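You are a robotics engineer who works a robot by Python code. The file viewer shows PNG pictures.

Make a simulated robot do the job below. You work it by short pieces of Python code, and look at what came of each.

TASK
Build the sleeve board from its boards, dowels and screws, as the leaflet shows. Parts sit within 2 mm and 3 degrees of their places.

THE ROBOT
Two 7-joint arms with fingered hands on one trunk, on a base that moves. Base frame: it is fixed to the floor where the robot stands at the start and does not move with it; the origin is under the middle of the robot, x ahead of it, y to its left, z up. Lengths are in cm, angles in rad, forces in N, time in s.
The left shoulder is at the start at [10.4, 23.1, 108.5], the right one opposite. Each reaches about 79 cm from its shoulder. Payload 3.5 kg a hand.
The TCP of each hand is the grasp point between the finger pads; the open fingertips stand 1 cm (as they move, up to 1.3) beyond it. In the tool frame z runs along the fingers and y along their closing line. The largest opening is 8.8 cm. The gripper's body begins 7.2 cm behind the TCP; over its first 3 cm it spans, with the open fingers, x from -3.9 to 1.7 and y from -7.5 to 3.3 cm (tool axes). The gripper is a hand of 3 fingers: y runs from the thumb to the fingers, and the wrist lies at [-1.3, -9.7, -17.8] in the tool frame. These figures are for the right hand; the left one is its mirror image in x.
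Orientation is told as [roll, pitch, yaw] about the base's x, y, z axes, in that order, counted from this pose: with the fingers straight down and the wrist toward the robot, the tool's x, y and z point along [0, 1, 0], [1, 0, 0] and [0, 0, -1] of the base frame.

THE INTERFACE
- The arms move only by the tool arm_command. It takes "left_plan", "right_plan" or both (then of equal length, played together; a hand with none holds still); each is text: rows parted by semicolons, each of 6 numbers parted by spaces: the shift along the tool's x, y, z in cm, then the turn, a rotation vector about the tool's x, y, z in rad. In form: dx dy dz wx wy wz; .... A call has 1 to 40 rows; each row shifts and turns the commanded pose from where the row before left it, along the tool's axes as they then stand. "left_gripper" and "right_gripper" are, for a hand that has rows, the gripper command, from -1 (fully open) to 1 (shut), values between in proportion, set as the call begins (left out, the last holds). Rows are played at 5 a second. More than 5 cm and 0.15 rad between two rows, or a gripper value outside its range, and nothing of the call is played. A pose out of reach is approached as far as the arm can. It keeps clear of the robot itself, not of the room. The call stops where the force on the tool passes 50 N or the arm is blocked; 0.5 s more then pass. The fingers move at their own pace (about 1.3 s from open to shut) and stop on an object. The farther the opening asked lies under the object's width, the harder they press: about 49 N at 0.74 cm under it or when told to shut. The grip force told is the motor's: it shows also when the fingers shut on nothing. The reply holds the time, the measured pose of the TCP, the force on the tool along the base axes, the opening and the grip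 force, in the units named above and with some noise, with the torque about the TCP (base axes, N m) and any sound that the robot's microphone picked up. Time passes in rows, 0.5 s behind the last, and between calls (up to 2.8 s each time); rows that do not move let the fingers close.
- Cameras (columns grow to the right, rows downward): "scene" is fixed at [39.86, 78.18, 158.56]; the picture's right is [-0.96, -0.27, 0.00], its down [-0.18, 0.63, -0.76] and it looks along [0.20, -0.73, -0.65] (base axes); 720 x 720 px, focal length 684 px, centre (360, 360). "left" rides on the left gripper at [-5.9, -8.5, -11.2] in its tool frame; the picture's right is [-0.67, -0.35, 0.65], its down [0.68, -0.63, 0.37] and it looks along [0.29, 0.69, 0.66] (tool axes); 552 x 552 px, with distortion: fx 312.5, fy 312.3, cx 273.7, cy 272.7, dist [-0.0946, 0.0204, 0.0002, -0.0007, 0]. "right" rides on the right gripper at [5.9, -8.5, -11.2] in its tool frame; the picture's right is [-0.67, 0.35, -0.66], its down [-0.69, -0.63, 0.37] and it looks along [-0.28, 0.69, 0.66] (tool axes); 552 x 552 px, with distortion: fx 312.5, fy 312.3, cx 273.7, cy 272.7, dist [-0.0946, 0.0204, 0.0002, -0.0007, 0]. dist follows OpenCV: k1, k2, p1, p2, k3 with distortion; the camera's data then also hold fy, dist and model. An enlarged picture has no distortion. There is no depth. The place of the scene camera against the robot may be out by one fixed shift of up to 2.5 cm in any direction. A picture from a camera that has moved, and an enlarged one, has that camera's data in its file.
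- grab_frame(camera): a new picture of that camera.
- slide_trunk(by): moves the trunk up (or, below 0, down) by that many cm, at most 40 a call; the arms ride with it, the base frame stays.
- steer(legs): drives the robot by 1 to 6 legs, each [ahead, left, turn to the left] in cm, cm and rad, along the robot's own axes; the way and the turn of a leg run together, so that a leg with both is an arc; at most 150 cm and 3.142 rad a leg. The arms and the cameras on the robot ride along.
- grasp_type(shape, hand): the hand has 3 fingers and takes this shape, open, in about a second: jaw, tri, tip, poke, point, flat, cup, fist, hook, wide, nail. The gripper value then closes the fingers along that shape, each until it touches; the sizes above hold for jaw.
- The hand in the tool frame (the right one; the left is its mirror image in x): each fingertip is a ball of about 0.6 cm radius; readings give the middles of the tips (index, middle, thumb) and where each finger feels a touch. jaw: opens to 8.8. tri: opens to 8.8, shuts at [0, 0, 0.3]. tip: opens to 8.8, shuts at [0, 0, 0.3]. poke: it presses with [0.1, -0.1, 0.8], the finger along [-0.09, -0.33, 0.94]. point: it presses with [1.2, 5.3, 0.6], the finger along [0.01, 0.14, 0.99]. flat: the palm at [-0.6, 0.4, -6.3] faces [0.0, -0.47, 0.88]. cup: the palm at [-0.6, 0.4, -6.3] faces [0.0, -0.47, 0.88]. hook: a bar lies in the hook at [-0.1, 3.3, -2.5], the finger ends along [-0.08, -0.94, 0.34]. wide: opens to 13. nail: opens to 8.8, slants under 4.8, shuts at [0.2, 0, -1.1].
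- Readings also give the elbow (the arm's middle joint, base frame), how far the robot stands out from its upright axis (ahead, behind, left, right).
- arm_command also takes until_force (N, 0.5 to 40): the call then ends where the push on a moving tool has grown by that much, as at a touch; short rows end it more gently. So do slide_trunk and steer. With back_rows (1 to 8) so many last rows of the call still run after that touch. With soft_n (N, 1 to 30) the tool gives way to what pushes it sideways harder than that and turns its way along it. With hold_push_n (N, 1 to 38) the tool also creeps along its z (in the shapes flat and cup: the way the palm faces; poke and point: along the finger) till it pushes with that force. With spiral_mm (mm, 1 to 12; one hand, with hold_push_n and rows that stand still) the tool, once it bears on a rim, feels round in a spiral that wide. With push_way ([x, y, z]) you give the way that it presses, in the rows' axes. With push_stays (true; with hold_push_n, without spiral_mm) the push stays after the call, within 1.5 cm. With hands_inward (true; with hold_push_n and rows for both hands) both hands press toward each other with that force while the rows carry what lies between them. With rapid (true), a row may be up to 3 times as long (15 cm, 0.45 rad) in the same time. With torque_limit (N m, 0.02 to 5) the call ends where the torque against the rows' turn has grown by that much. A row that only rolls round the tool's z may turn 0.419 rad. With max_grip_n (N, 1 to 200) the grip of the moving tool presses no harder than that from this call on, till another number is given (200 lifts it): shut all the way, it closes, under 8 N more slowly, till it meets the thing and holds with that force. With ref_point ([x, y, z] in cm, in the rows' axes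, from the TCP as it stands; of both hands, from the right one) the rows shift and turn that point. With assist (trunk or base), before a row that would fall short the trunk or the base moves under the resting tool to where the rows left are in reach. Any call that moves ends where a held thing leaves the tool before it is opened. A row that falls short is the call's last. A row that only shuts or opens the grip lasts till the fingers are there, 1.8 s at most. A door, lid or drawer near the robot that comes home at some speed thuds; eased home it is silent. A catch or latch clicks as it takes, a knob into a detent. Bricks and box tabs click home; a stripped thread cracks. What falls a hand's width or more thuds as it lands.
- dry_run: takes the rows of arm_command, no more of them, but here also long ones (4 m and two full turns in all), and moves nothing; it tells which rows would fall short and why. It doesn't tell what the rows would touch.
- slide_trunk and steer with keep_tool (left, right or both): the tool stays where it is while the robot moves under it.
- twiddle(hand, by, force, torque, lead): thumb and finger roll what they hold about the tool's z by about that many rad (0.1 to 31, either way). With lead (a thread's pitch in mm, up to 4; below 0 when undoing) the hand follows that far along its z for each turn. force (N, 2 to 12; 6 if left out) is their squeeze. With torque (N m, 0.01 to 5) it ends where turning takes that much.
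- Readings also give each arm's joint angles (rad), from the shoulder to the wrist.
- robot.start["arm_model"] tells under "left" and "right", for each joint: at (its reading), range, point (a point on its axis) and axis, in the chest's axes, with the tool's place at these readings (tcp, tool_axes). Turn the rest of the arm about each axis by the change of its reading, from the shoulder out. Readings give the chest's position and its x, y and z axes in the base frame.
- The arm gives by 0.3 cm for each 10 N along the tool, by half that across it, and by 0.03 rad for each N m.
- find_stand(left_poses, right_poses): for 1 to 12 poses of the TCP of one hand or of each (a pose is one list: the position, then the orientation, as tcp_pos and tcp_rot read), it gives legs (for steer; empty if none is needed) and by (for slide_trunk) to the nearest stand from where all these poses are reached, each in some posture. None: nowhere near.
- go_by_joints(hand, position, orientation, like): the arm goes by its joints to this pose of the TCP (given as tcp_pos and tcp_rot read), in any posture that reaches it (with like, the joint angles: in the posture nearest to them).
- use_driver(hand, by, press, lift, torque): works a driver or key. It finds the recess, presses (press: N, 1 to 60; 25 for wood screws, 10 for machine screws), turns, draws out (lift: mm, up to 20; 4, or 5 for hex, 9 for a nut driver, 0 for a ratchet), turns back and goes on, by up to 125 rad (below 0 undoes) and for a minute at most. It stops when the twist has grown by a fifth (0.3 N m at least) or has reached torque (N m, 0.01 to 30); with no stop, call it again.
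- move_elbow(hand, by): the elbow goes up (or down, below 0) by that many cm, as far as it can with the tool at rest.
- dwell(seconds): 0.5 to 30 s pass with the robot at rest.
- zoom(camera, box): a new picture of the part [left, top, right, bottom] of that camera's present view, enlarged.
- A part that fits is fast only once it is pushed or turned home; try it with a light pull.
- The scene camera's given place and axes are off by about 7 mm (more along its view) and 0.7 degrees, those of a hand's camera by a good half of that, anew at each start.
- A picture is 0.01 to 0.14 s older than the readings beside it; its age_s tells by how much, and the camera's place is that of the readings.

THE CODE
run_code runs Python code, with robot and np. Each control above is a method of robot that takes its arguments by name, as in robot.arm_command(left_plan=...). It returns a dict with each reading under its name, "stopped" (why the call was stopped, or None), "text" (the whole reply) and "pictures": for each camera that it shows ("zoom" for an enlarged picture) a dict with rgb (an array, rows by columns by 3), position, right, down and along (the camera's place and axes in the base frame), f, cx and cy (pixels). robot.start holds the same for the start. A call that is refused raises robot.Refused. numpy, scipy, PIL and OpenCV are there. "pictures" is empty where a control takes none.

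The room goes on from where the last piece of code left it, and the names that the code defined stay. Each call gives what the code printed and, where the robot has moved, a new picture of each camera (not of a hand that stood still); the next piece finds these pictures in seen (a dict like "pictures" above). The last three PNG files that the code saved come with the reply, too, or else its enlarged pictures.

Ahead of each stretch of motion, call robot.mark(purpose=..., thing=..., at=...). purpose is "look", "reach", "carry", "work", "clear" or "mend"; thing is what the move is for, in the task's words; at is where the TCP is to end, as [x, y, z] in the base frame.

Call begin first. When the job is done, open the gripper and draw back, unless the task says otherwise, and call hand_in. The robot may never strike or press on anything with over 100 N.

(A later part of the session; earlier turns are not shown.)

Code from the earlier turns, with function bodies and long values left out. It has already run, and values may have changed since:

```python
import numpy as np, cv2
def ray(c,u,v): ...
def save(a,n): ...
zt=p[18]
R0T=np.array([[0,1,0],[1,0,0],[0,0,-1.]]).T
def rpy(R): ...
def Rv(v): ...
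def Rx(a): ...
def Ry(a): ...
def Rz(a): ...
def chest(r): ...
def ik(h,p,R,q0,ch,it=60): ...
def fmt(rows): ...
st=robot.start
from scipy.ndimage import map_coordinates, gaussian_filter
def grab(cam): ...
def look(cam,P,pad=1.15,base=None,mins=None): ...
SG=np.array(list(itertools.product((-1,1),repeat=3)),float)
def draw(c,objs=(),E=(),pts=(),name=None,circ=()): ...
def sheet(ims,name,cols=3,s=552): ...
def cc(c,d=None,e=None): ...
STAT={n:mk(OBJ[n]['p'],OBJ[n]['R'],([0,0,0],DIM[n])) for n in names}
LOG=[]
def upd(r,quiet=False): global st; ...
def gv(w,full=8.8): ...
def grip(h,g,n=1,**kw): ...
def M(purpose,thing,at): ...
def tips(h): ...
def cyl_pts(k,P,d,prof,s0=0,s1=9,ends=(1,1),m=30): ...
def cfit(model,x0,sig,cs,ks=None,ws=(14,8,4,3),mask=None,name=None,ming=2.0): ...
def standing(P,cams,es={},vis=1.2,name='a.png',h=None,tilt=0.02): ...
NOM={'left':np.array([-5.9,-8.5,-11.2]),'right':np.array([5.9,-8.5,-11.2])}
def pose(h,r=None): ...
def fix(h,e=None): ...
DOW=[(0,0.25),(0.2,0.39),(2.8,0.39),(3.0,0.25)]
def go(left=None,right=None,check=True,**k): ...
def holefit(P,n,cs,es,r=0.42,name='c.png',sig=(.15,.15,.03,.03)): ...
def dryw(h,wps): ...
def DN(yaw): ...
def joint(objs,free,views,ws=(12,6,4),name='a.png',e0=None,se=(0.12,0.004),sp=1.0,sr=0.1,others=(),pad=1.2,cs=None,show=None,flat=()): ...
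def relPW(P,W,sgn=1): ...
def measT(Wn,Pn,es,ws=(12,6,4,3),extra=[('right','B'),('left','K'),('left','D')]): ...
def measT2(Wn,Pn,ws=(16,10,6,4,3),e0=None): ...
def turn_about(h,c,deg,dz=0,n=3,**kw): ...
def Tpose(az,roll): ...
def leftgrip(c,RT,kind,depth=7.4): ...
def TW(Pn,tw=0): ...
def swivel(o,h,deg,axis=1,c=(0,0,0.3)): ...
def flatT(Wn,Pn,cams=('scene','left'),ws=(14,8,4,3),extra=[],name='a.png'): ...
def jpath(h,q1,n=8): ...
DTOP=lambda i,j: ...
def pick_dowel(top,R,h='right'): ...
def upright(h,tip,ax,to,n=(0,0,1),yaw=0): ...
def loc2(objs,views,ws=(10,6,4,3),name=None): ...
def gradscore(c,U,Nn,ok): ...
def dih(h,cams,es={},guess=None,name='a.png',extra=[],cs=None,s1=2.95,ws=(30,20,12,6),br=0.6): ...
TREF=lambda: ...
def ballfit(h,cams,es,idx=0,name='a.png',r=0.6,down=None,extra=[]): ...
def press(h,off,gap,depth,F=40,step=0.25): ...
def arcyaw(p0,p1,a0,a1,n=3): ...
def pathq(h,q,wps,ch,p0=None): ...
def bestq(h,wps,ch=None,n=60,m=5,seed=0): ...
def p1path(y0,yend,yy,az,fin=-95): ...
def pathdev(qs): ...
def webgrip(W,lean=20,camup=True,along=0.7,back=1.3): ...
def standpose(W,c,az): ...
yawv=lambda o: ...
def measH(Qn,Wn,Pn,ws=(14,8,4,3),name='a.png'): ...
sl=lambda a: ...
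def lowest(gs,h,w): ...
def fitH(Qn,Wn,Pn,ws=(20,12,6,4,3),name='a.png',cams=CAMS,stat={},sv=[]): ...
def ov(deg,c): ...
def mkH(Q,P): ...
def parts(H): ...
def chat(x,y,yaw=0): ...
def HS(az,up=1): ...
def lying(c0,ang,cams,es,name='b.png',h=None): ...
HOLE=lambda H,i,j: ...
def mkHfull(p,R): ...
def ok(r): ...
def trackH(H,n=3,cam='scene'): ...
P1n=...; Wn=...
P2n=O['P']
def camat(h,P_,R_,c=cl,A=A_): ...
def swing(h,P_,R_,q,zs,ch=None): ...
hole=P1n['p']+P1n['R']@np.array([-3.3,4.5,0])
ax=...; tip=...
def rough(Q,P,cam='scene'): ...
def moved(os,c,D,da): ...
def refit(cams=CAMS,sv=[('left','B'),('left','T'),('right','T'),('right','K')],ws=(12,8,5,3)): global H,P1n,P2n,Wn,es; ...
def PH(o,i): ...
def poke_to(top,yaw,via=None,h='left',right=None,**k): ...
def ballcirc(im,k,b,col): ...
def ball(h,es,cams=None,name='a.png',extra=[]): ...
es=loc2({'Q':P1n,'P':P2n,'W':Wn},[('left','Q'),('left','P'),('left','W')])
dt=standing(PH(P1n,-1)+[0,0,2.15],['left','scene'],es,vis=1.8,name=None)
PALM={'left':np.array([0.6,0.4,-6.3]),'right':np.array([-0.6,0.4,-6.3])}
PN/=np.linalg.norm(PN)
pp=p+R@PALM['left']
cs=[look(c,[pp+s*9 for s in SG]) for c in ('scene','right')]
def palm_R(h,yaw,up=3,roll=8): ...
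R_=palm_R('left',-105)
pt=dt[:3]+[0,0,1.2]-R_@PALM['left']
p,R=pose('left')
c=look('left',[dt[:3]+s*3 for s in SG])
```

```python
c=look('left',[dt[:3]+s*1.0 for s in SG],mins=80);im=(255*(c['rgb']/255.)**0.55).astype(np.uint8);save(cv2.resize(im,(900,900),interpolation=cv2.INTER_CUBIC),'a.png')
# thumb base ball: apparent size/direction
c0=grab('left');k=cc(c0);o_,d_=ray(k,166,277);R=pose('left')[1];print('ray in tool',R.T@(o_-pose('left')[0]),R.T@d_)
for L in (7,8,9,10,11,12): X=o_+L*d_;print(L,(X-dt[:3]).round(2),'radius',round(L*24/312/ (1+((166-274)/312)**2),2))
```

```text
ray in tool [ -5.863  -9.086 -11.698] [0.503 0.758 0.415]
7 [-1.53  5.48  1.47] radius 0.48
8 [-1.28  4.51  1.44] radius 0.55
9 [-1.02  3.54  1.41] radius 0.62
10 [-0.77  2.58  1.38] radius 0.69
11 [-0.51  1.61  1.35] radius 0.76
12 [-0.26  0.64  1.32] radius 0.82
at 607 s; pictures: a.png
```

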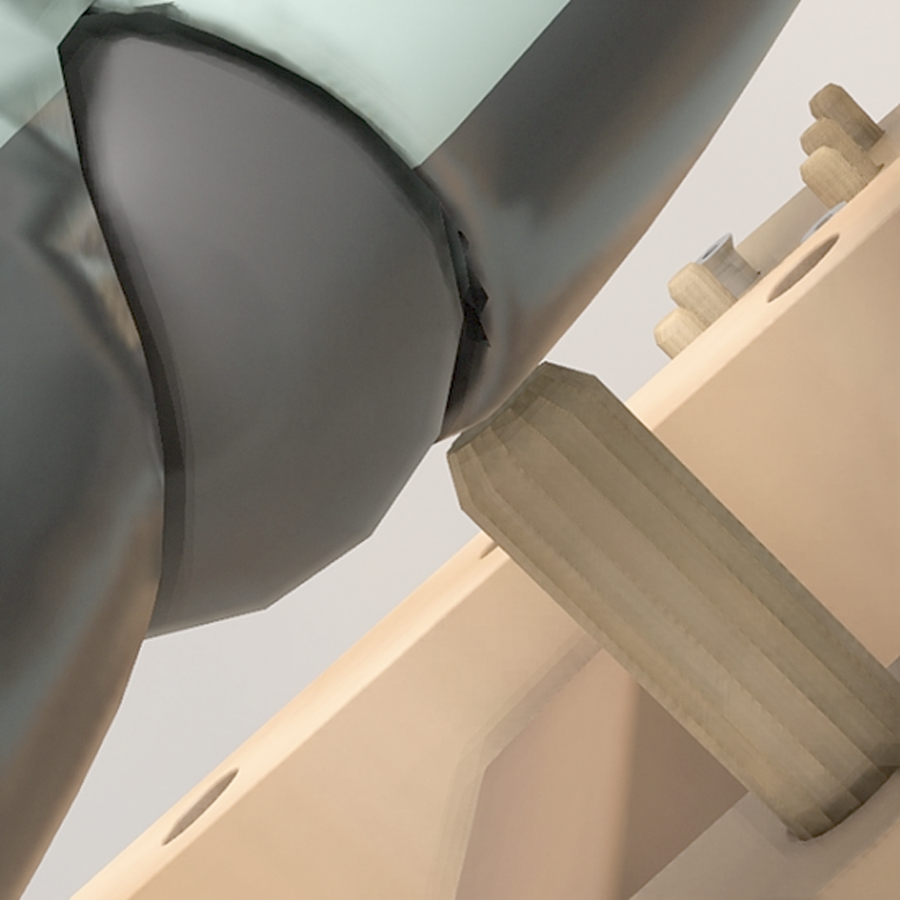

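```python
M('work','dowel',pose('left')[0]-[0,0,2.3])
r=ok(press('left',[0.3,-0.4],1.1,1.21+1.0,F=30));p,R=pose('left');print('palm over post',(p+R@PALM['left'])[2]-zt-9)
c=look('left',[dt[:3]-[0,0,1]+s*1.6 for s in SG],mins=80);im=(255*(c['rgb']/255.)**0.55).astype(np.uint8);save(im,'a.png')
```

```text
t 610.5 stopped: None
  left [46.23, 15.09, 91.76] [  -8.1  -30.  -101.3] F [2.1, 0.5, 28.8] M [0.54, -0.62, -0.03] w 0.01 gf 0.2 elb [35.73, 49.11, 116.41] q [ 2.    1.19 -2.    1.84 -0.12  1.03  1.04]
  | left joints allow a turn about the tool's z of: [5.061, -3.491]
  | stops so far: 3
[-0.98, 7.84, -1.83]
palm over post 1.111111004667606
at 611 s; pictures: scene, left, a.png
```

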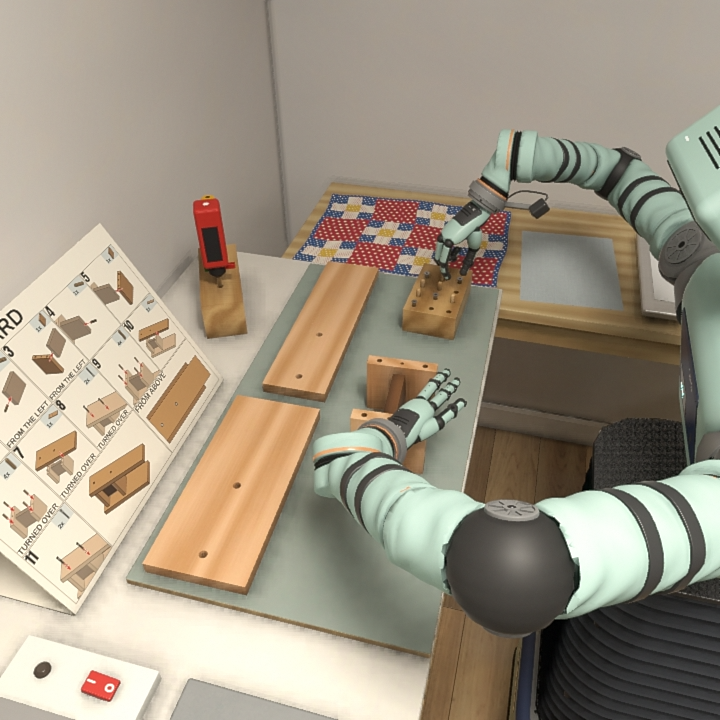

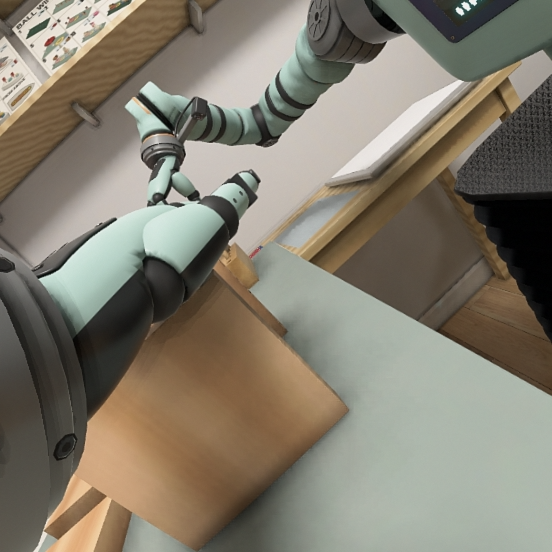

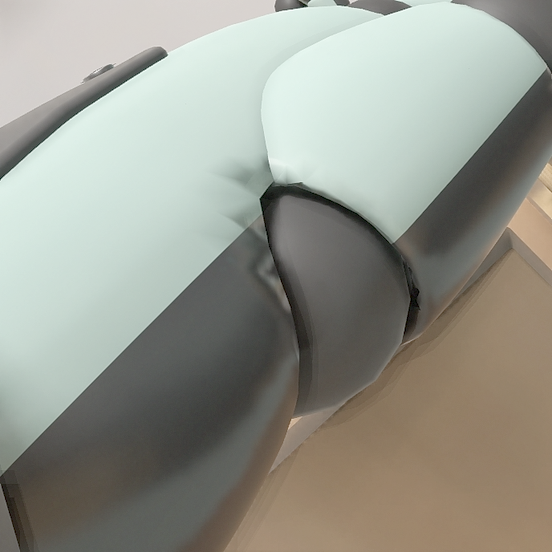

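```python
RLw=palm_R('left',-105);PLw=np.array([58,23.5,97.])
M('clear','dowel',PLw)
p,R=pose('left');ok(go(left=[(p+[0,0,3.5],RLw,2),(PLw,RLw)],still=1))
refit()
dt=standing(PH(P1n,-1)+[0,0,1.1],['left','scene'],es,vis=0.9,name='b.png');print(dt[:3]-PH(P1n,-1))
```

```text
rows 9
t 612.6 stopped: None
  left [58.11, 23.68, 95.75] [ -10.5  -31.9 -100.2] F [1.0, 0.0, 0.5] M [0.02, 0.02, -0.03] w 0.01 gf 0.1 elb [38.39, 46.46, 114.33] q [ 1.92  1.06 -1.95  1.14 -0.39  1.74  0.88]
  | left joints allow a turn about the tool's z of: [0.698, -1.396]
  | stops so far: 3
rough shift [0.1 0.1 0. ] turn 2.0
Q [51.836 17.288 91.686] d [ 0.048 -0.027  0.01 ] drot [-0.16  0.03 -0.21] sd [0.006 0.019 0.02 ] [0.1  0.07 0.11]
W [52.217 11.814 91.639] d [ 0.082 -0.075 -0.045] drot [-0.63 -0.6  -0.75] sd [0.01  0.032 0.024] [0.35 0.16 0.15]
P [52.549  6.082 91.671] d [ 0.014 -0.027  0.004] drot [ 0.02 -0.   -0.22] sd [0.006 0.017 0.015] [0.12 0.06 0.11]
 e left [-0.055 -0.046  0.051] [-0.9 -0.8 -0.9]
 e right [0.06  0.008 0.057] [-1.   0.9 -1.9]
  [('s:Q', 9, 0.26), ('s:W', 5, 0.25), ('s:P', 9, 0.23), ('l:Q', 8, 0.33), ('l:W', 3, 0.25), ('l:P', 5, 0.35), ('r:Q', 5, 0.27), ('r:W', 3, 0.27), ('r:P', 9, 0.52), ('l:B', 2, 0.31), ('l:T', 7, 0.16), ('r:T', 5, 0.3), ('r:K', 7, 0.39)]
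post spacing 11.229 axis [ 0.064 -0.998 -0.001] twist Q 0.02 web -3.34 P v [-0.     0.002  1.   ]
H [52.192 11.685 91.678] [ 0.077 -0.02   3.642] Q,P along web -5.49 5.74
dowel top [48.547 17.068 97.45  -0.014  0.015] [(37, 74), (31, 74)]
[ 0.008 -0.022  1.266]
at 613 s; pictures: scene, left, a.png, b.png
```

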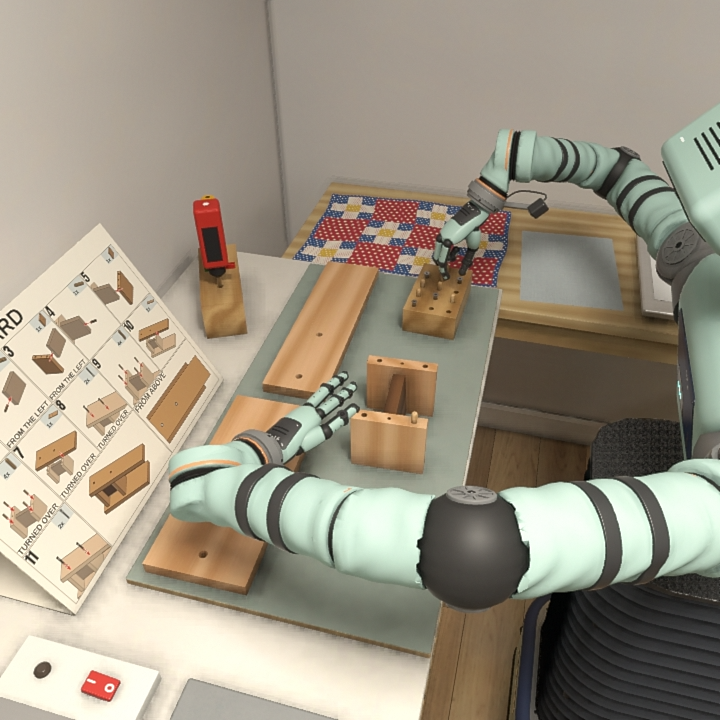

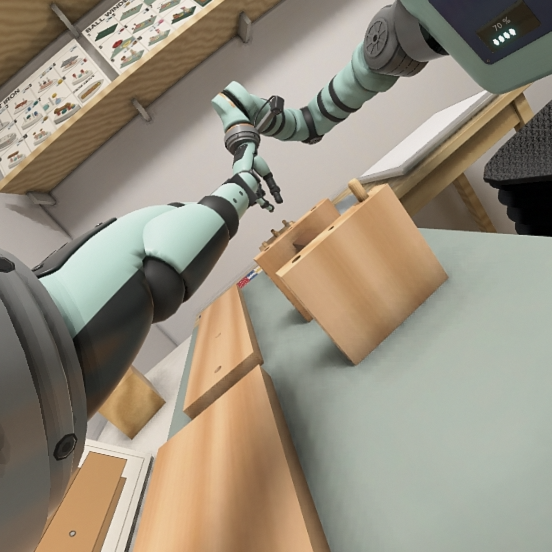

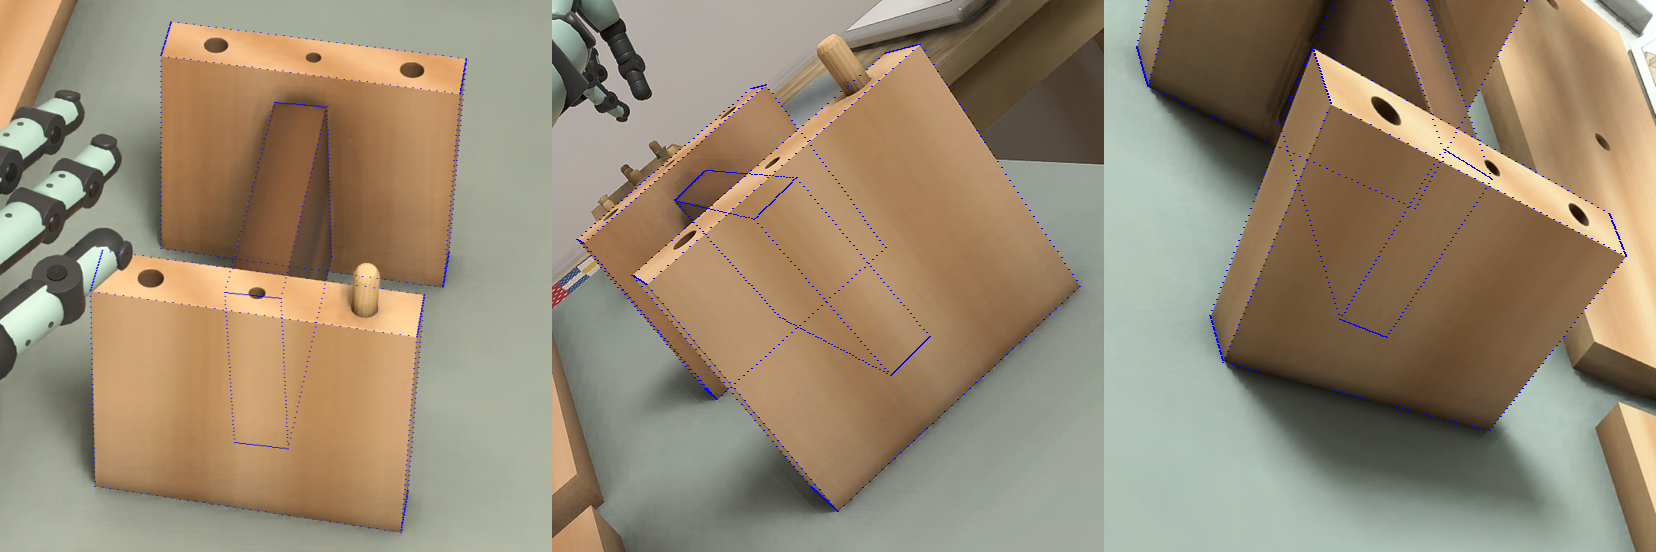

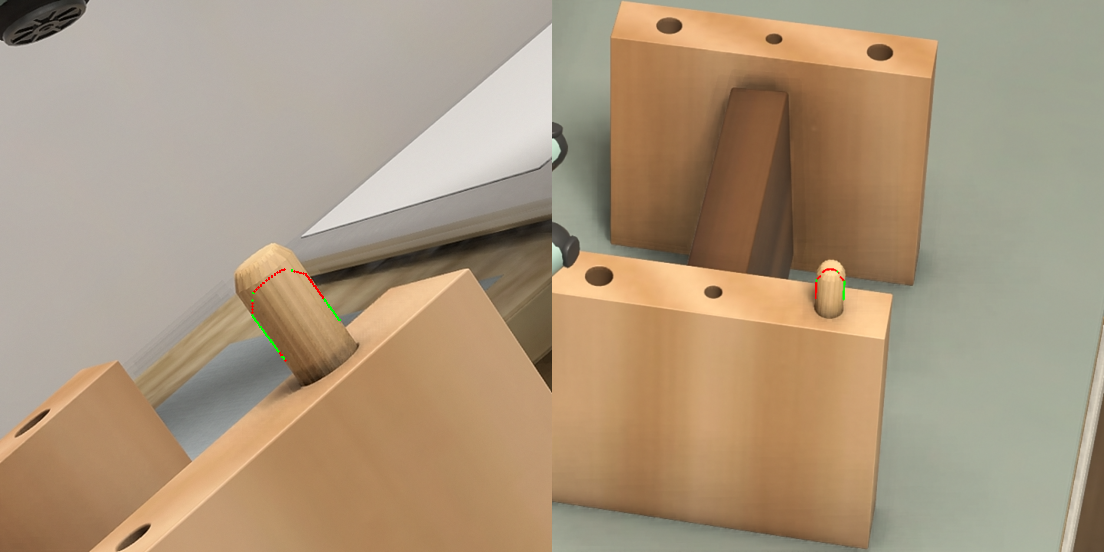

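```python
def proud(base,cams,es,lo=0.8,hi=2.9,name='b.png'):
    base=np.array(base,float);cs=[look(c,[base+[0,0,1.4]+s*np.array([.8,.8,1.6]) for s in SG]) for c in cams];ks=[cc(c,None,es.get(c['cam'])) for c in cs]
    S=np.arange(lo,hi,0.015);sc=[]
    for s in S:
        t=0
        for c,k in zip(cs,ks):
            X,U,Nn=cyl_pts(k,base+[0,0,s],[0,0,-1],DOW,0.02,0.2,(1,0),m=6);t+=gradscore(c,U,Nn,np.ones(len(U),bool))
        sc.append(t)
    s=S[gaussian_filter(np.array(sc),1.5).argmax()]
    x,info,ims=cfit(lambda k,x:cyl_pts(k,x[:3],[0,0,-1],DOW,0.05,min(s-0.3,1.5),(1,0)),base+[0,0,s],[.05,.05,.08],cs,ks,ws=(6,4,3),name=name)
    print('proud %.2f'%(x[2]-base[2]),(x-base)[:2],info);return x
dq=proud(PH(P1n,-1),['left','scene'],es,name=None)
fix('right',es['right'])
top=standing(DTOP(-1,1),['right','scene'],es,vis=1.1,name='a.png',h='right');print(top[:3]-DTOP(-1,1))
```

```text
proud 1.64 [ 0.001 -0.025] [(42, 74), (47, 74)]
est right [ 48.897 -16.615  97.809] [-0.35 -0.28 40.05] read [48.89, -16.6, 97.92]
dowel top [ 48.781 -16.856  93.186  -0.113  -0.008] [(64, 74), (44, 74)]
[ 0.022 -0.037  0.025]
at 613 s; pictures: a.png
```

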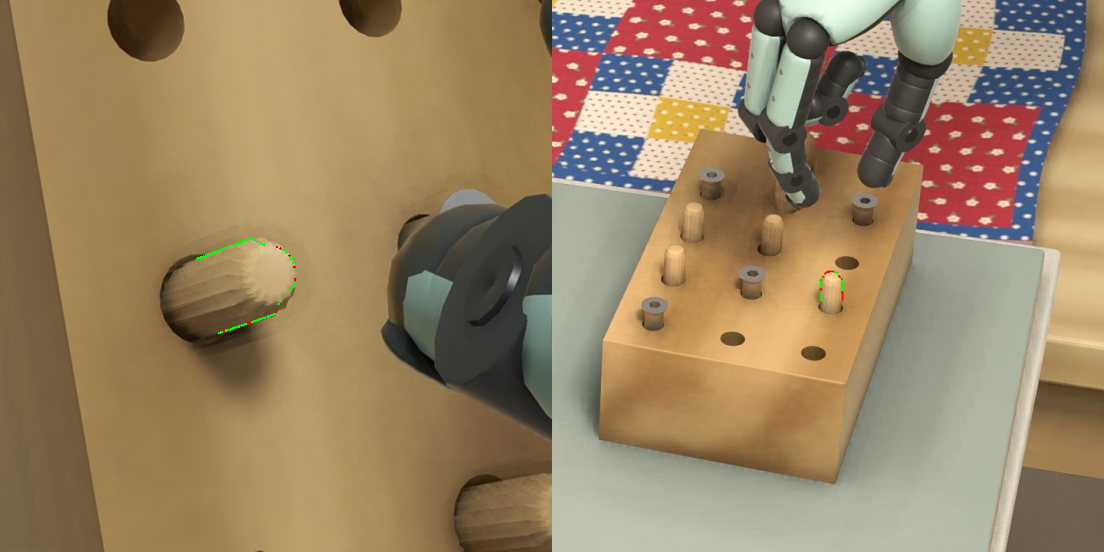

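```python
b0=ballfit('right',['right','scene'],es,idx=0,name='a.png');b2=ballfit('right',['right','scene'],es,idx=2,name='b.png');p,R=pose('right');print(R.T@((b0+b2)/2-p))
```

```text
ball [ 49.911 -15.624  97.509] model [ 50.018 -15.662  97.536] [(20, 40), (13, 40)] in tool [0.108 1.412 0.306]
ball [ 47.657 -17.532  97.444] model [ 47.709 -17.655  97.482] [(13, 40), (17, 40)] in tool [ 0.098 -1.54   0.357]
[ 0.103 -0.064  0.332]
at 613 s; pictures: a.png, b.png
```

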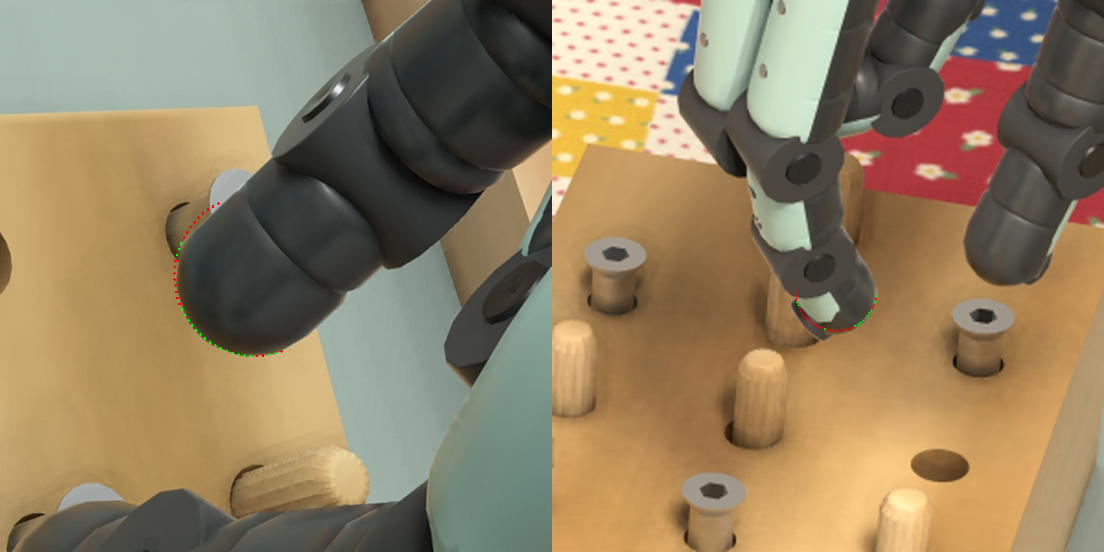

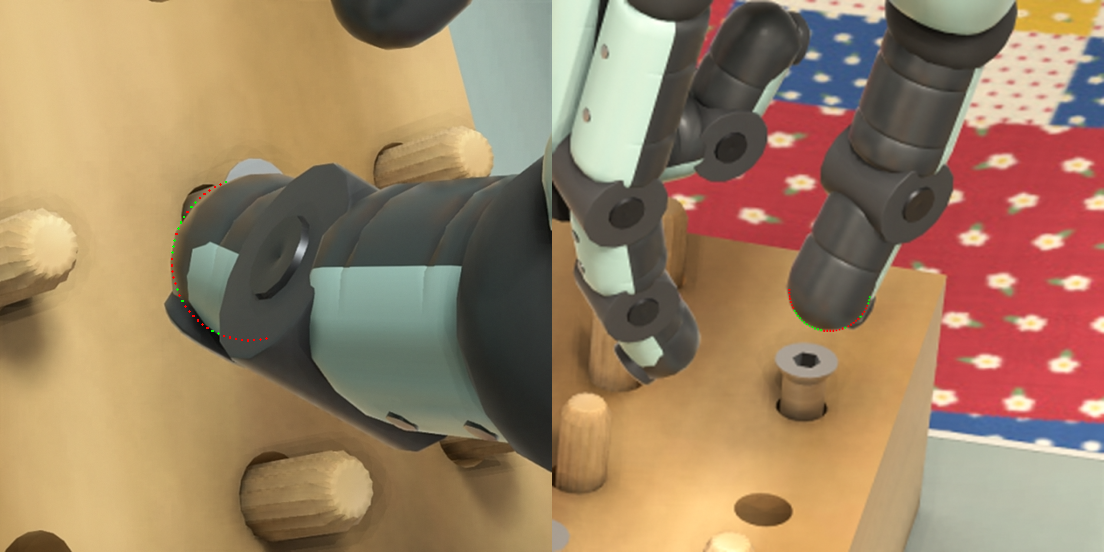

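```python
def pick(top,R,h='right',off=(0.1,-0.03,-0.2)):
    tcp=np.array(top[:3])-R@np.array(off);M('reach','dowel',tcp)
    r=ok(go(**{h:[(tcp+[0,0,0.9],R,1.3),(tcp,R,0.5)]},smooth=0,until_force=3,check=False,quiet=True))
    if r['stopped']: raise RuntimeError(r['stopped'])
    r=grip(h,1.0,n=3,max_grip_n=5)
    if st[h+'_grip_width']<0.4: raise RuntimeError('no dowel')
def carry(hole,R=None,left=None,h='right',hov=0.9):
    p,R0=pose(h);R=R0 if R is None else R;pt=hole+[0,0,hov]-R@np.array([0.1,-0.03,2.8]);d=pt-p;d[2]=0;d/=np.linalg.norm(d);zc=zt+9+1.7+2.8+0.9
    w=[(p+[0,0,2.2],R0,1.2),(np.r_[(p+d*4)[:2],zc-1.0],R0,3),(np.r_[(p+d*10)[:2],zc],R),(np.r_[(pt-d*2)[:2],zc],R),(pt,R,1.3)]
    M('carry','dowel',pt);return ok(go(**{h:w},**({'left':left} if left else {}),still=1))
pick(top,DN(40))
PLw=np.array([60,29.5,96.5])
carry(PH(P1n,1),left=[(PLw,RLw)])
```

```text
t 616.4 stopped: None
  right [48.67, -16.91, 93.12] [ 0.1  0.2 40. ] F [-0.3, 0.4, 0.2] M [-0.01, -0.02, -0.01] w 0.24 gf 5.0 elb [23.09, -44.64, 102.73] q [ 0.74  1.41 -0.18  2.24  1.91 -1.46  0.67]
  | right_touch: [[-0.01, 0.39, 0.23], -, [0.05, -0.27, 0.32]]
  | right joints allow a turn about the tool's z of: [1.396, -1.396]
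  | stops so far: 3
  tips [[0.06, 0.82, 0.35], [-0.65, -0.28, -4.38], [-0.05, -0.81, 0.25]]
Traceback (most recent call last):
  File "code212", line 11, in <module>
    pick(top,DN(40))
    ~~~~^^^^^^^^^^^^
  File "code212", line 6, in pick
    if st[h+'_grip_width']<0.4: raise RuntimeError('no dowel')
                                ^^^^^^^^^^^^^^^^^^^^^^^^^^^^^^
RuntimeError: no dowel
at 616 s; pictures: scene, right
```

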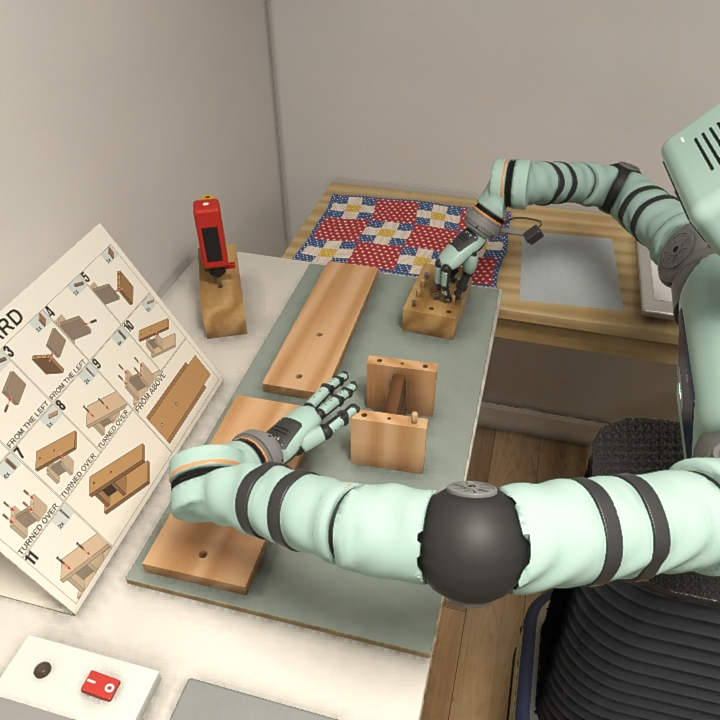

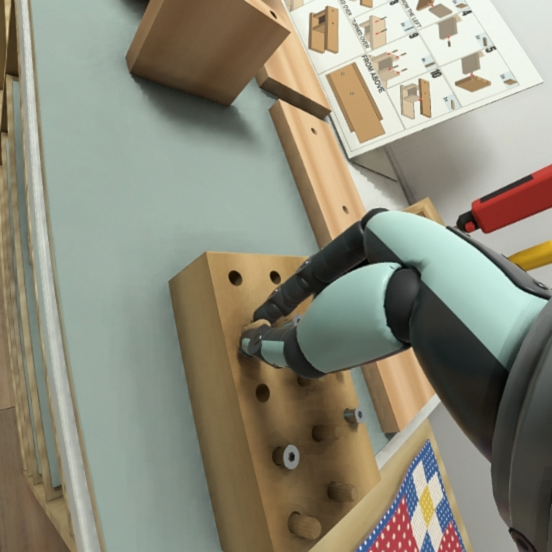

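```python
print([(l['clock'],h_,l[h_+'_grip_width'],l[h_+'_fingertips'][0][1],l[h_+'_fingertips'][2][1]) for l in LOG for h_ in ('left','right') if l.get(h_+'_shape')=='tip' and 4<l.get(h_+'_gripper_force',0)<7][:20])
cs=[look(c,[top[:3]+s*1.2 for s in SG],mins=50) for c in ('right','scene')];sheet([c['rgb'] for c in cs],'a.png')
```

```text
[(56.8, 'right', 0.3, 0.66, -0.82), (59.0, 'right', 0.31, 0.76, -0.91), (66.8, 'right', 0.32, 0.71, -0.91), (70.2, 'right', 0.33, 0.5, -0.78), (348.8, 'right', 2.24, 1.54, -1.48), (351.5, 'right', 0.63, 0.64, -0.96), (353.4, 'right', 0.63, 0.64, -0.96), (356.7, 'right', 0.63, 0.64, -0.96), (358.9, 'right', 0.64, 0.71, -0.89), (616.4, 'right', 0.24, 0.82, -0.81)]
at 616 s; pictures: a.png
```

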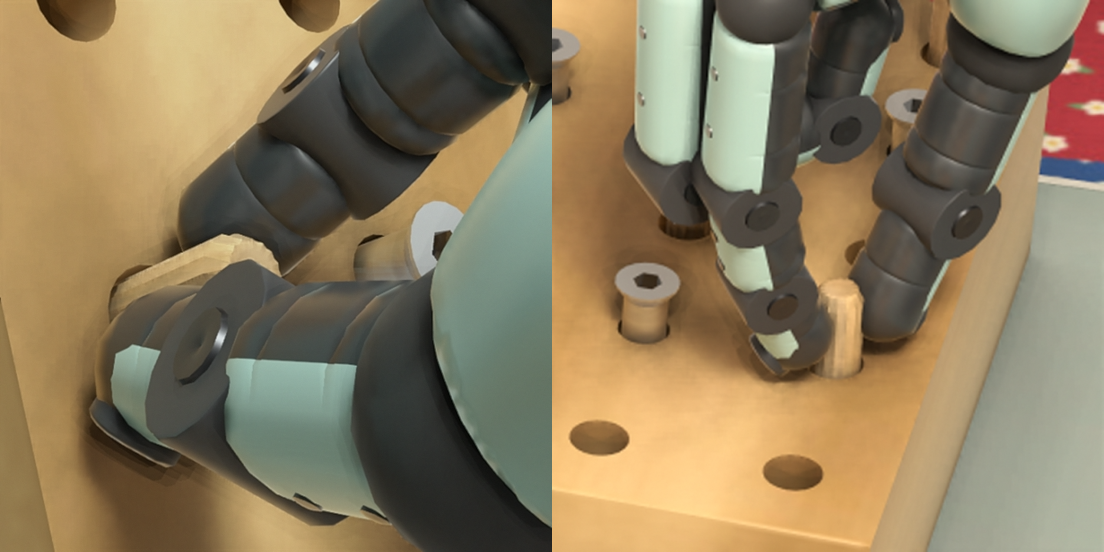

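```python
def pick(top,R,h='right',off=(0.07,-0.03,-0.2)):
    tcp=np.array(top[:3])-R@np.array(off);M('reach','dowel',tcp)
    r=ok(go(**{h:[(tcp+[0,0,0.9],R,1.3),(tcp,R,0.5)]},smooth=0,until_force=3,check=False,quiet=True))
    if r['stopped']: raise RuntimeError(r['stopped'])
    r=grip(h,1.0,n=3,max_grip_n=5)
    if st[h+'_grip_width']<0.15: raise RuntimeError('no dowel')
PLw=np.array([60,29.5,96.5])
carry(PH(P1n,1),left=[(PLw,RLw)])
def aim(o_name,i,cams=('right','left','scene'),guess=None):
    global es,hole,tip,ax
    o_={'Q':P1n,'P':P2n}[o_name];hole=PH(o_,i)
    fix('right',es['right'])
    tip,ax,cs2=dih('right',cams,es,guess=guess,extra=[hole+s*0.6 for s in SG],name='b.png')
    hf=holefit(hole,[0,0,1],[c for c in cs2 if c['cam']!='left'],es,sig=(.1,.1,.01,.03),name=None);print('off',tip-hole,tip-hf)
    hole=(hole+hf)/2
refit();aim('Q',1)
```

```text
rows 17
t 620.7 stopped: None
  left [60.09, 29.44, 96.37] [  -9.7  -30.9 -100.5] F [-0.5, -0.1, -0.2] M [-0.03, 0.01, 0.04] w 0.01 gf 0.0 elb [39.01, 46.39, 112.75] q [ 1.89  1.03 -1.98  0.89 -0.53  2.04  0.7 ]
  right [55.34, 17.38, 99.75] [ 0.2  0.  39.8] F [0.3, -1.5, 0.7] M [0.04, -0.03, 0.01] w 0.24 gf 5.1 elb [43.33, -16.78, 107.74] q [ 1.76  0.47 -0.91  1.62  1.66 -1.76  1.29]
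  | right_touch: [[-0.01, 0.45, 0.36], -, [0.03, -0.29, 0.29]]
  | left joints allow a turn about the tool's z of: [0.349, -1.571]
  | right joints allow a turn about the tool's z of: [1.396, -1.745]
  | stops so far: 3
rough shift [0. 0. 0.] turn 0.0
Q [51.839 17.248 91.641] d [ 0.003 -0.04  -0.045] drot [ 0.02  0.02 -0.  ] sd [0.006 0.021 0.022] [0.09 0.06 0.1 ]
W [52.199 11.821 91.637] d [-0.018  0.006 -0.003] drot [0.17 0.32 0.36] sd [0.01  0.029 0.026] [0.43 0.13 0.14]
P [52.565  6.034 91.634] d [ 0.016 -0.048 -0.036] drot [-0.05  0.02 -0.1 ] sd [0.007 0.022 0.021] [0.11 0.08 0.14]
 e left [-0.134  0.054  0.014] [-2.1 -0.4  1.7]
 e right [ 0.019 -0.015  0.046] [-0.3  0.3  0. ]
  [('s:Q', 9, 0.15), ('s:W', 5, 0.21), ('s:P', 8, 0.15), ('l:Q', 8, 0.19), ('l:W', 2, 0.2), ('l:P', 6, 0.17), ('r:Q', 7, 0.17), ('r:W', 4, 0.28), ('r:P', 5, 0.13), ('l:B', 4, 0.29), ('l:T', 7, 0.19), ('r:T', 5, 0.11), ('r:K', 0, None)]
post spacing 11.238 axis [ 0.065 -0.998 -0.001] twist Q 0.02 web -3.62 P v [-0.     0.003  1.   ]
H [52.202 11.641 91.637] [ 0.032 -0.002  3.703] Q,P along web -5.44 5.8
est right [55.33  17.37  99.766] [ 0.17 -0.1  39.98] read [55.34, 17.38, 99.75]
dowel tip [55.282 17.371 96.929] axis [0.038 0.038 0.999] [(36, 108), (72, 108), (58, 108)] in tool [ 0.024 -0.041  2.837] [ 0.007  0.055 -0.998]
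hole [55.135 17.47  96.137  0.404] [(43, 48), (40, 48)]
off [ 0.152 -0.105  0.788] [ 0.147 -0.099  0.792]
at 621 s; pictures: scene, right, left, a.png, b.png
```

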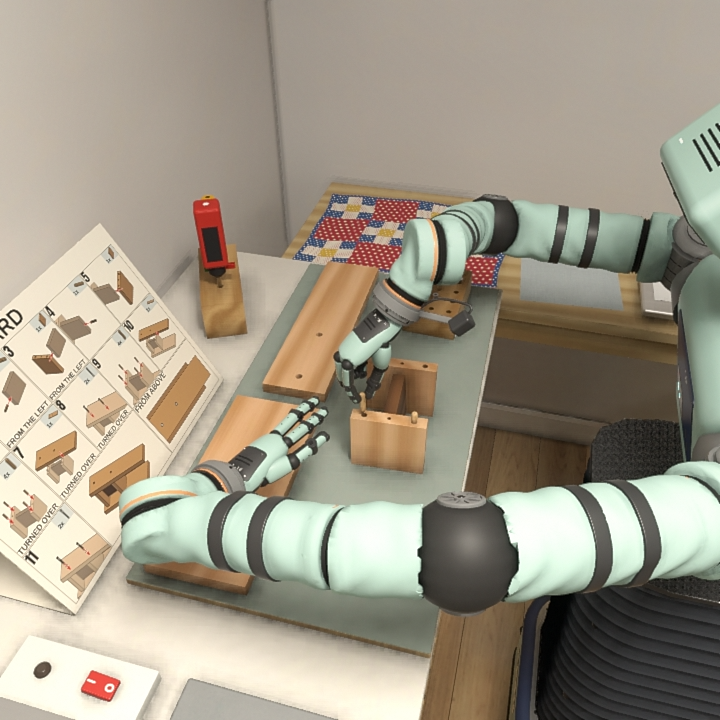

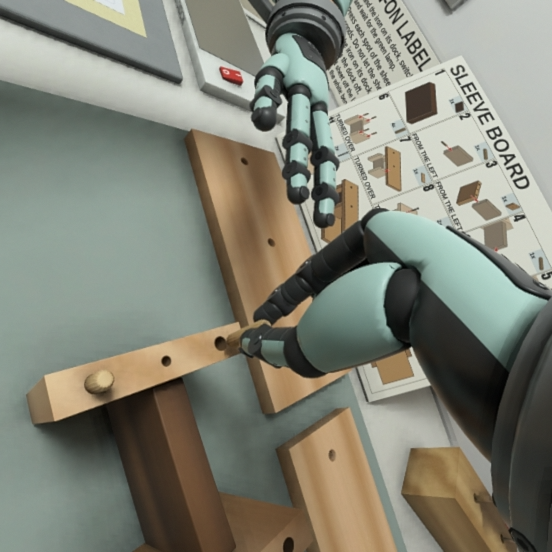

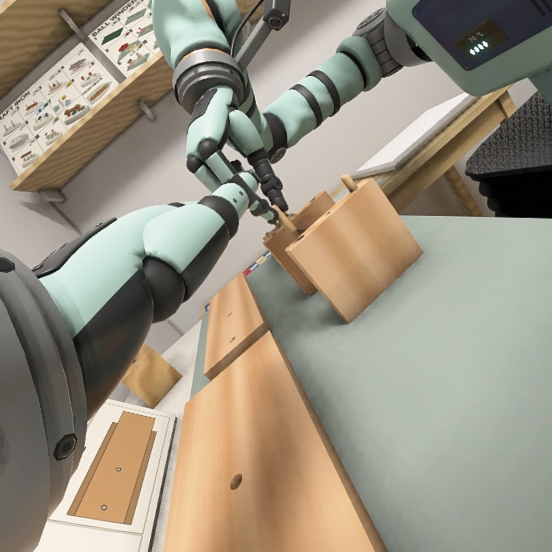

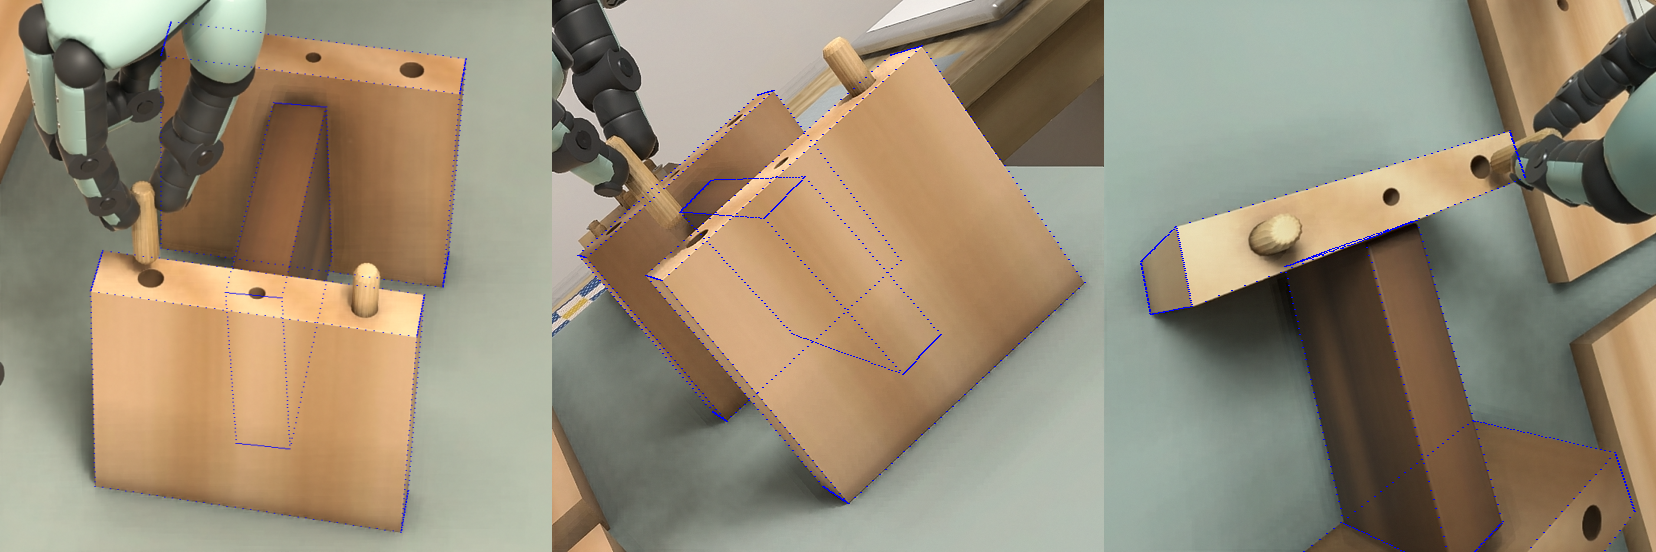

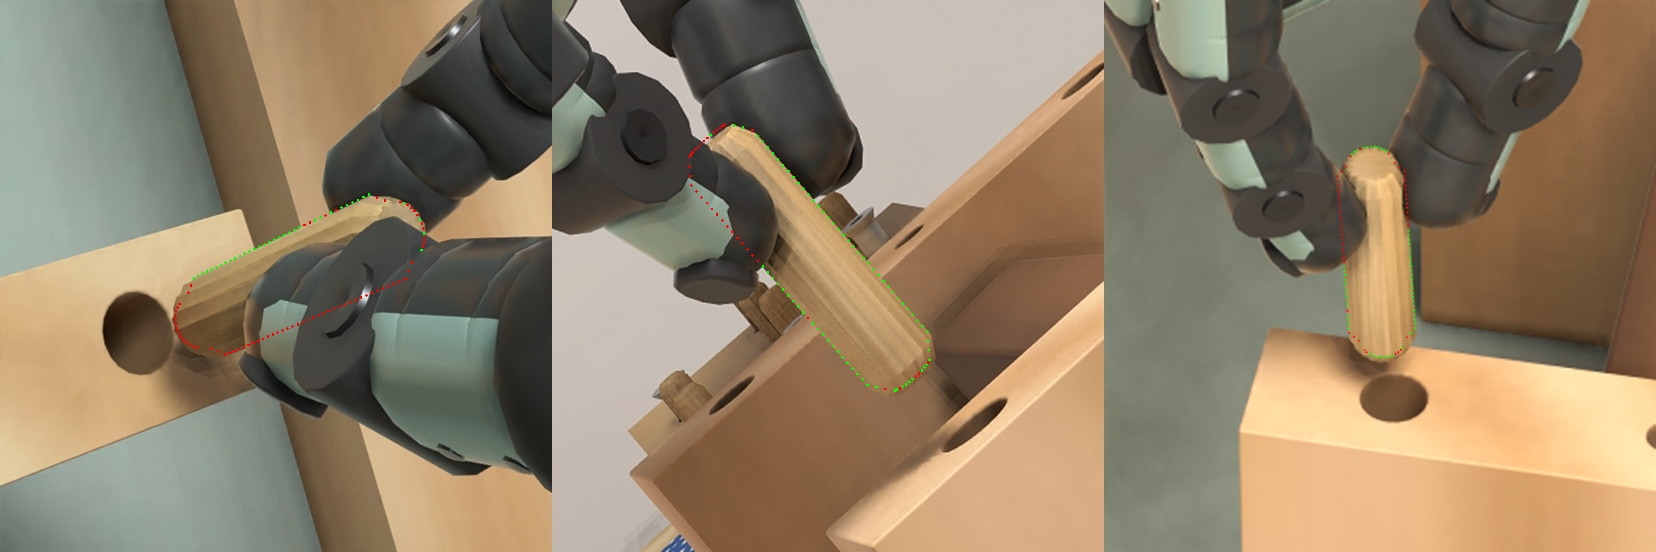

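```python
def settle(o_name,i,cams=('right','left','scene')):
    global es
    p1,R1=upright('right',tip,ax,hole+[0,0,0.3])
    ok(go(right=[(p1,R1,0.4)],w=0.05,still=1,smooth=0,quiet=True,check=False))
    es=loc2({'Q':P1n,'P':P2n,'W':Wn,'T':STAT['T']},[('left','Q'),('left','P'),('right','Q'),('right','P'),('right','W'),('right','T')])
    aim(o_name,i,cams,guess=(hole+[0,0,0.3],np.array([0,0,1.])))
def seat():
    off=tip-hole;p,R=pose('right');z0=st['right_tcp_pos'][2];M('work','dowel',p-[0,0,0.55])
    if np.linalg.norm(off[:2])>0.2 or ax[2]<0.998: raise RuntimeError('not aligned')
    rows=[np.r_[R.T@np.array([-off[0],-off[1],-0.05]),0,0,0]]+[np.r_[R.T@np.array([0,0,-0.1]),0,0,0]]*int((off[2]+0.5)/0.1)
    r=ok(upd(robot.arm_command(right_plan=fmt(rows),until_force=2.5),True));d=z0-st['right_tcp_pos'][2]-off[2];print('in by %.2f'%d,st['right_contact_force'],r['stopped'])
    if d<0.1: raise RuntimeError('not in')
    M('clear','dowel',p+[0,0,3]);grip('right',gv(2.2,7.9),n=1,max_grip_n=30)
settle('Q',1);seat()
```

```text
e left [-0.147  0.085  0.024] [-1.1  0.2  1.2]
 e right [-0.034 -0.01  -0.006] [-0.1 -0.3 -2.1]
  [('l:Q', 8, 0.2), ('l:P', 6, 0.15), ('r:Q', 6, 0.23), ('r:P', 4, 0.14), ('r:W', 5, 1.0), ('r:T', 5, 0.15)]
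est right [55.16  17.344 99.239] [ 0.27 -2.8  40.07] read [55.15, 17.36, 99.27]
dowel tip [55.206 17.431 96.376] axis [0.006 0.004 1.   ] [(31, 108), (56, 108), (30, 108)] in tool [ 0.023 -0.049  2.864] [ 0.004  0.057 -0.998]
hole [55.136 17.465 96.136  0.406] [(34, 48), (36, 48)]
off [ 0.076 -0.046  0.235] [ 0.07  -0.034  0.241]
in by 0.30 [1.8, -0.7, 1.6] None
t 625.4 stopped: None
  right [55.01, 17.36, 98.62] [ 0.4 -2.8 40. ] F [0.2, 0.1, -0.2] M [0.0, -0.01, 0.01] w 2.24 gf 0.0 elb [43.49, -17.46, 106.27] q [ 1.71  0.48 -0.91  1.68  1.58 -1.72  1.31]
  | right joints allow a turn about the tool's z of: [1.571, -1.92]
  | stops so far: 3
  tips [[-0.03, 1.87, 0.46], [-0.65, -0.21, -4.08], [0.01, -1.93, 0.3]]
at 625 s; pictures: scene, right, b.png
```

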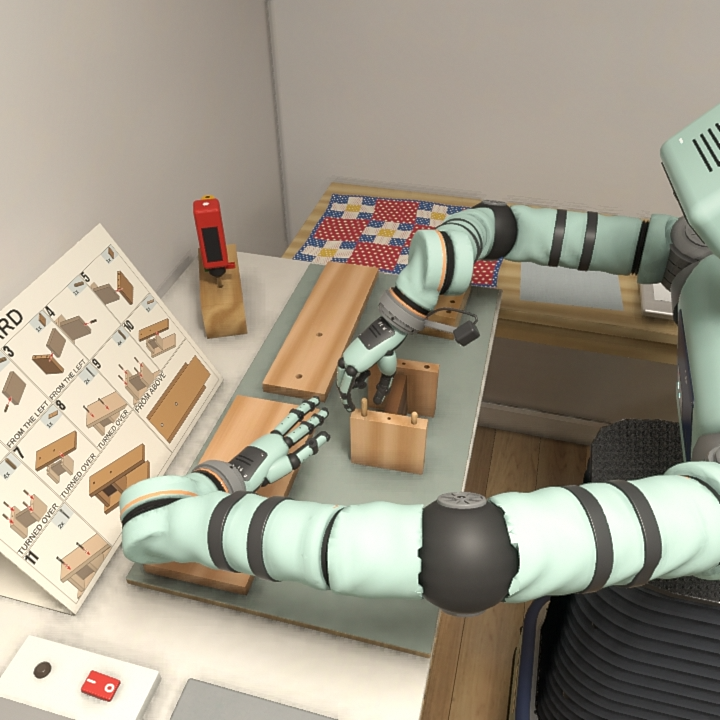

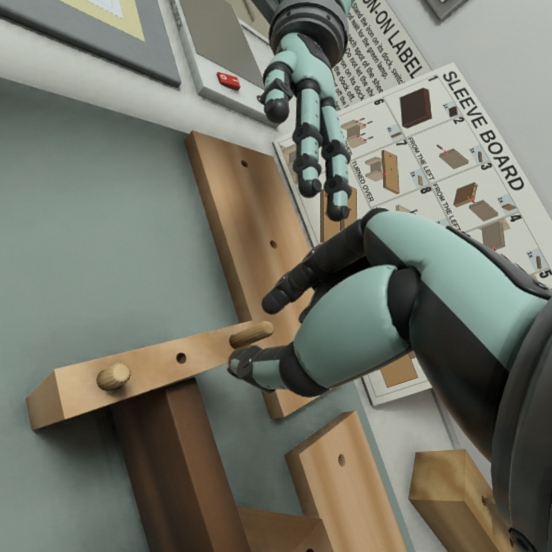

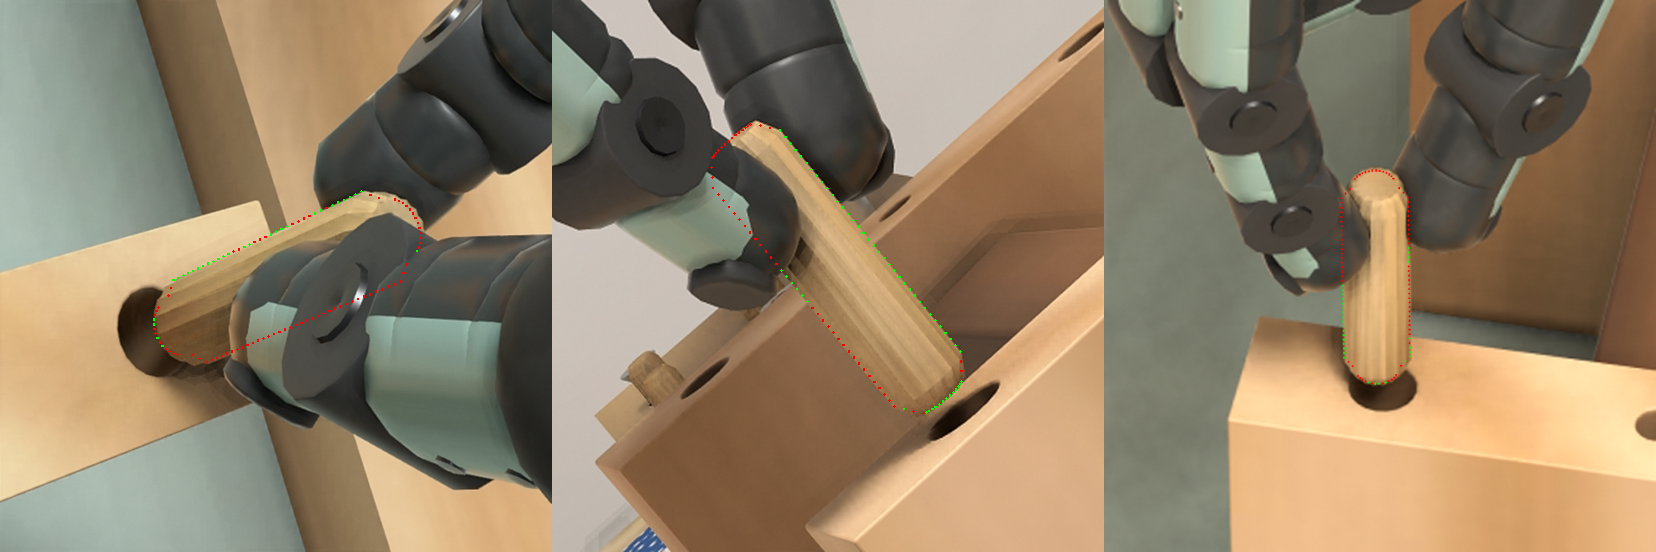

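```python
p,R=pose('left');pp=p+R@PALM['left']
c=look('right',[pp+s*4.5 for s in SG]);im=draw(c,pts=[pp]);save(cv2.resize((255*(im/255.)**0.6).astype(np.uint8),(900,900),interpolation=cv2.INTER_CUBIC),'a.png')
k=cc(c);print(k['position'],pp,R@PN)
```

```text
[ 44.378  16.108 109.488] [ 62.102  31.955 101.658] [-0.154 -0.014 -0.988]
at 625 s; pictures: a.png
```

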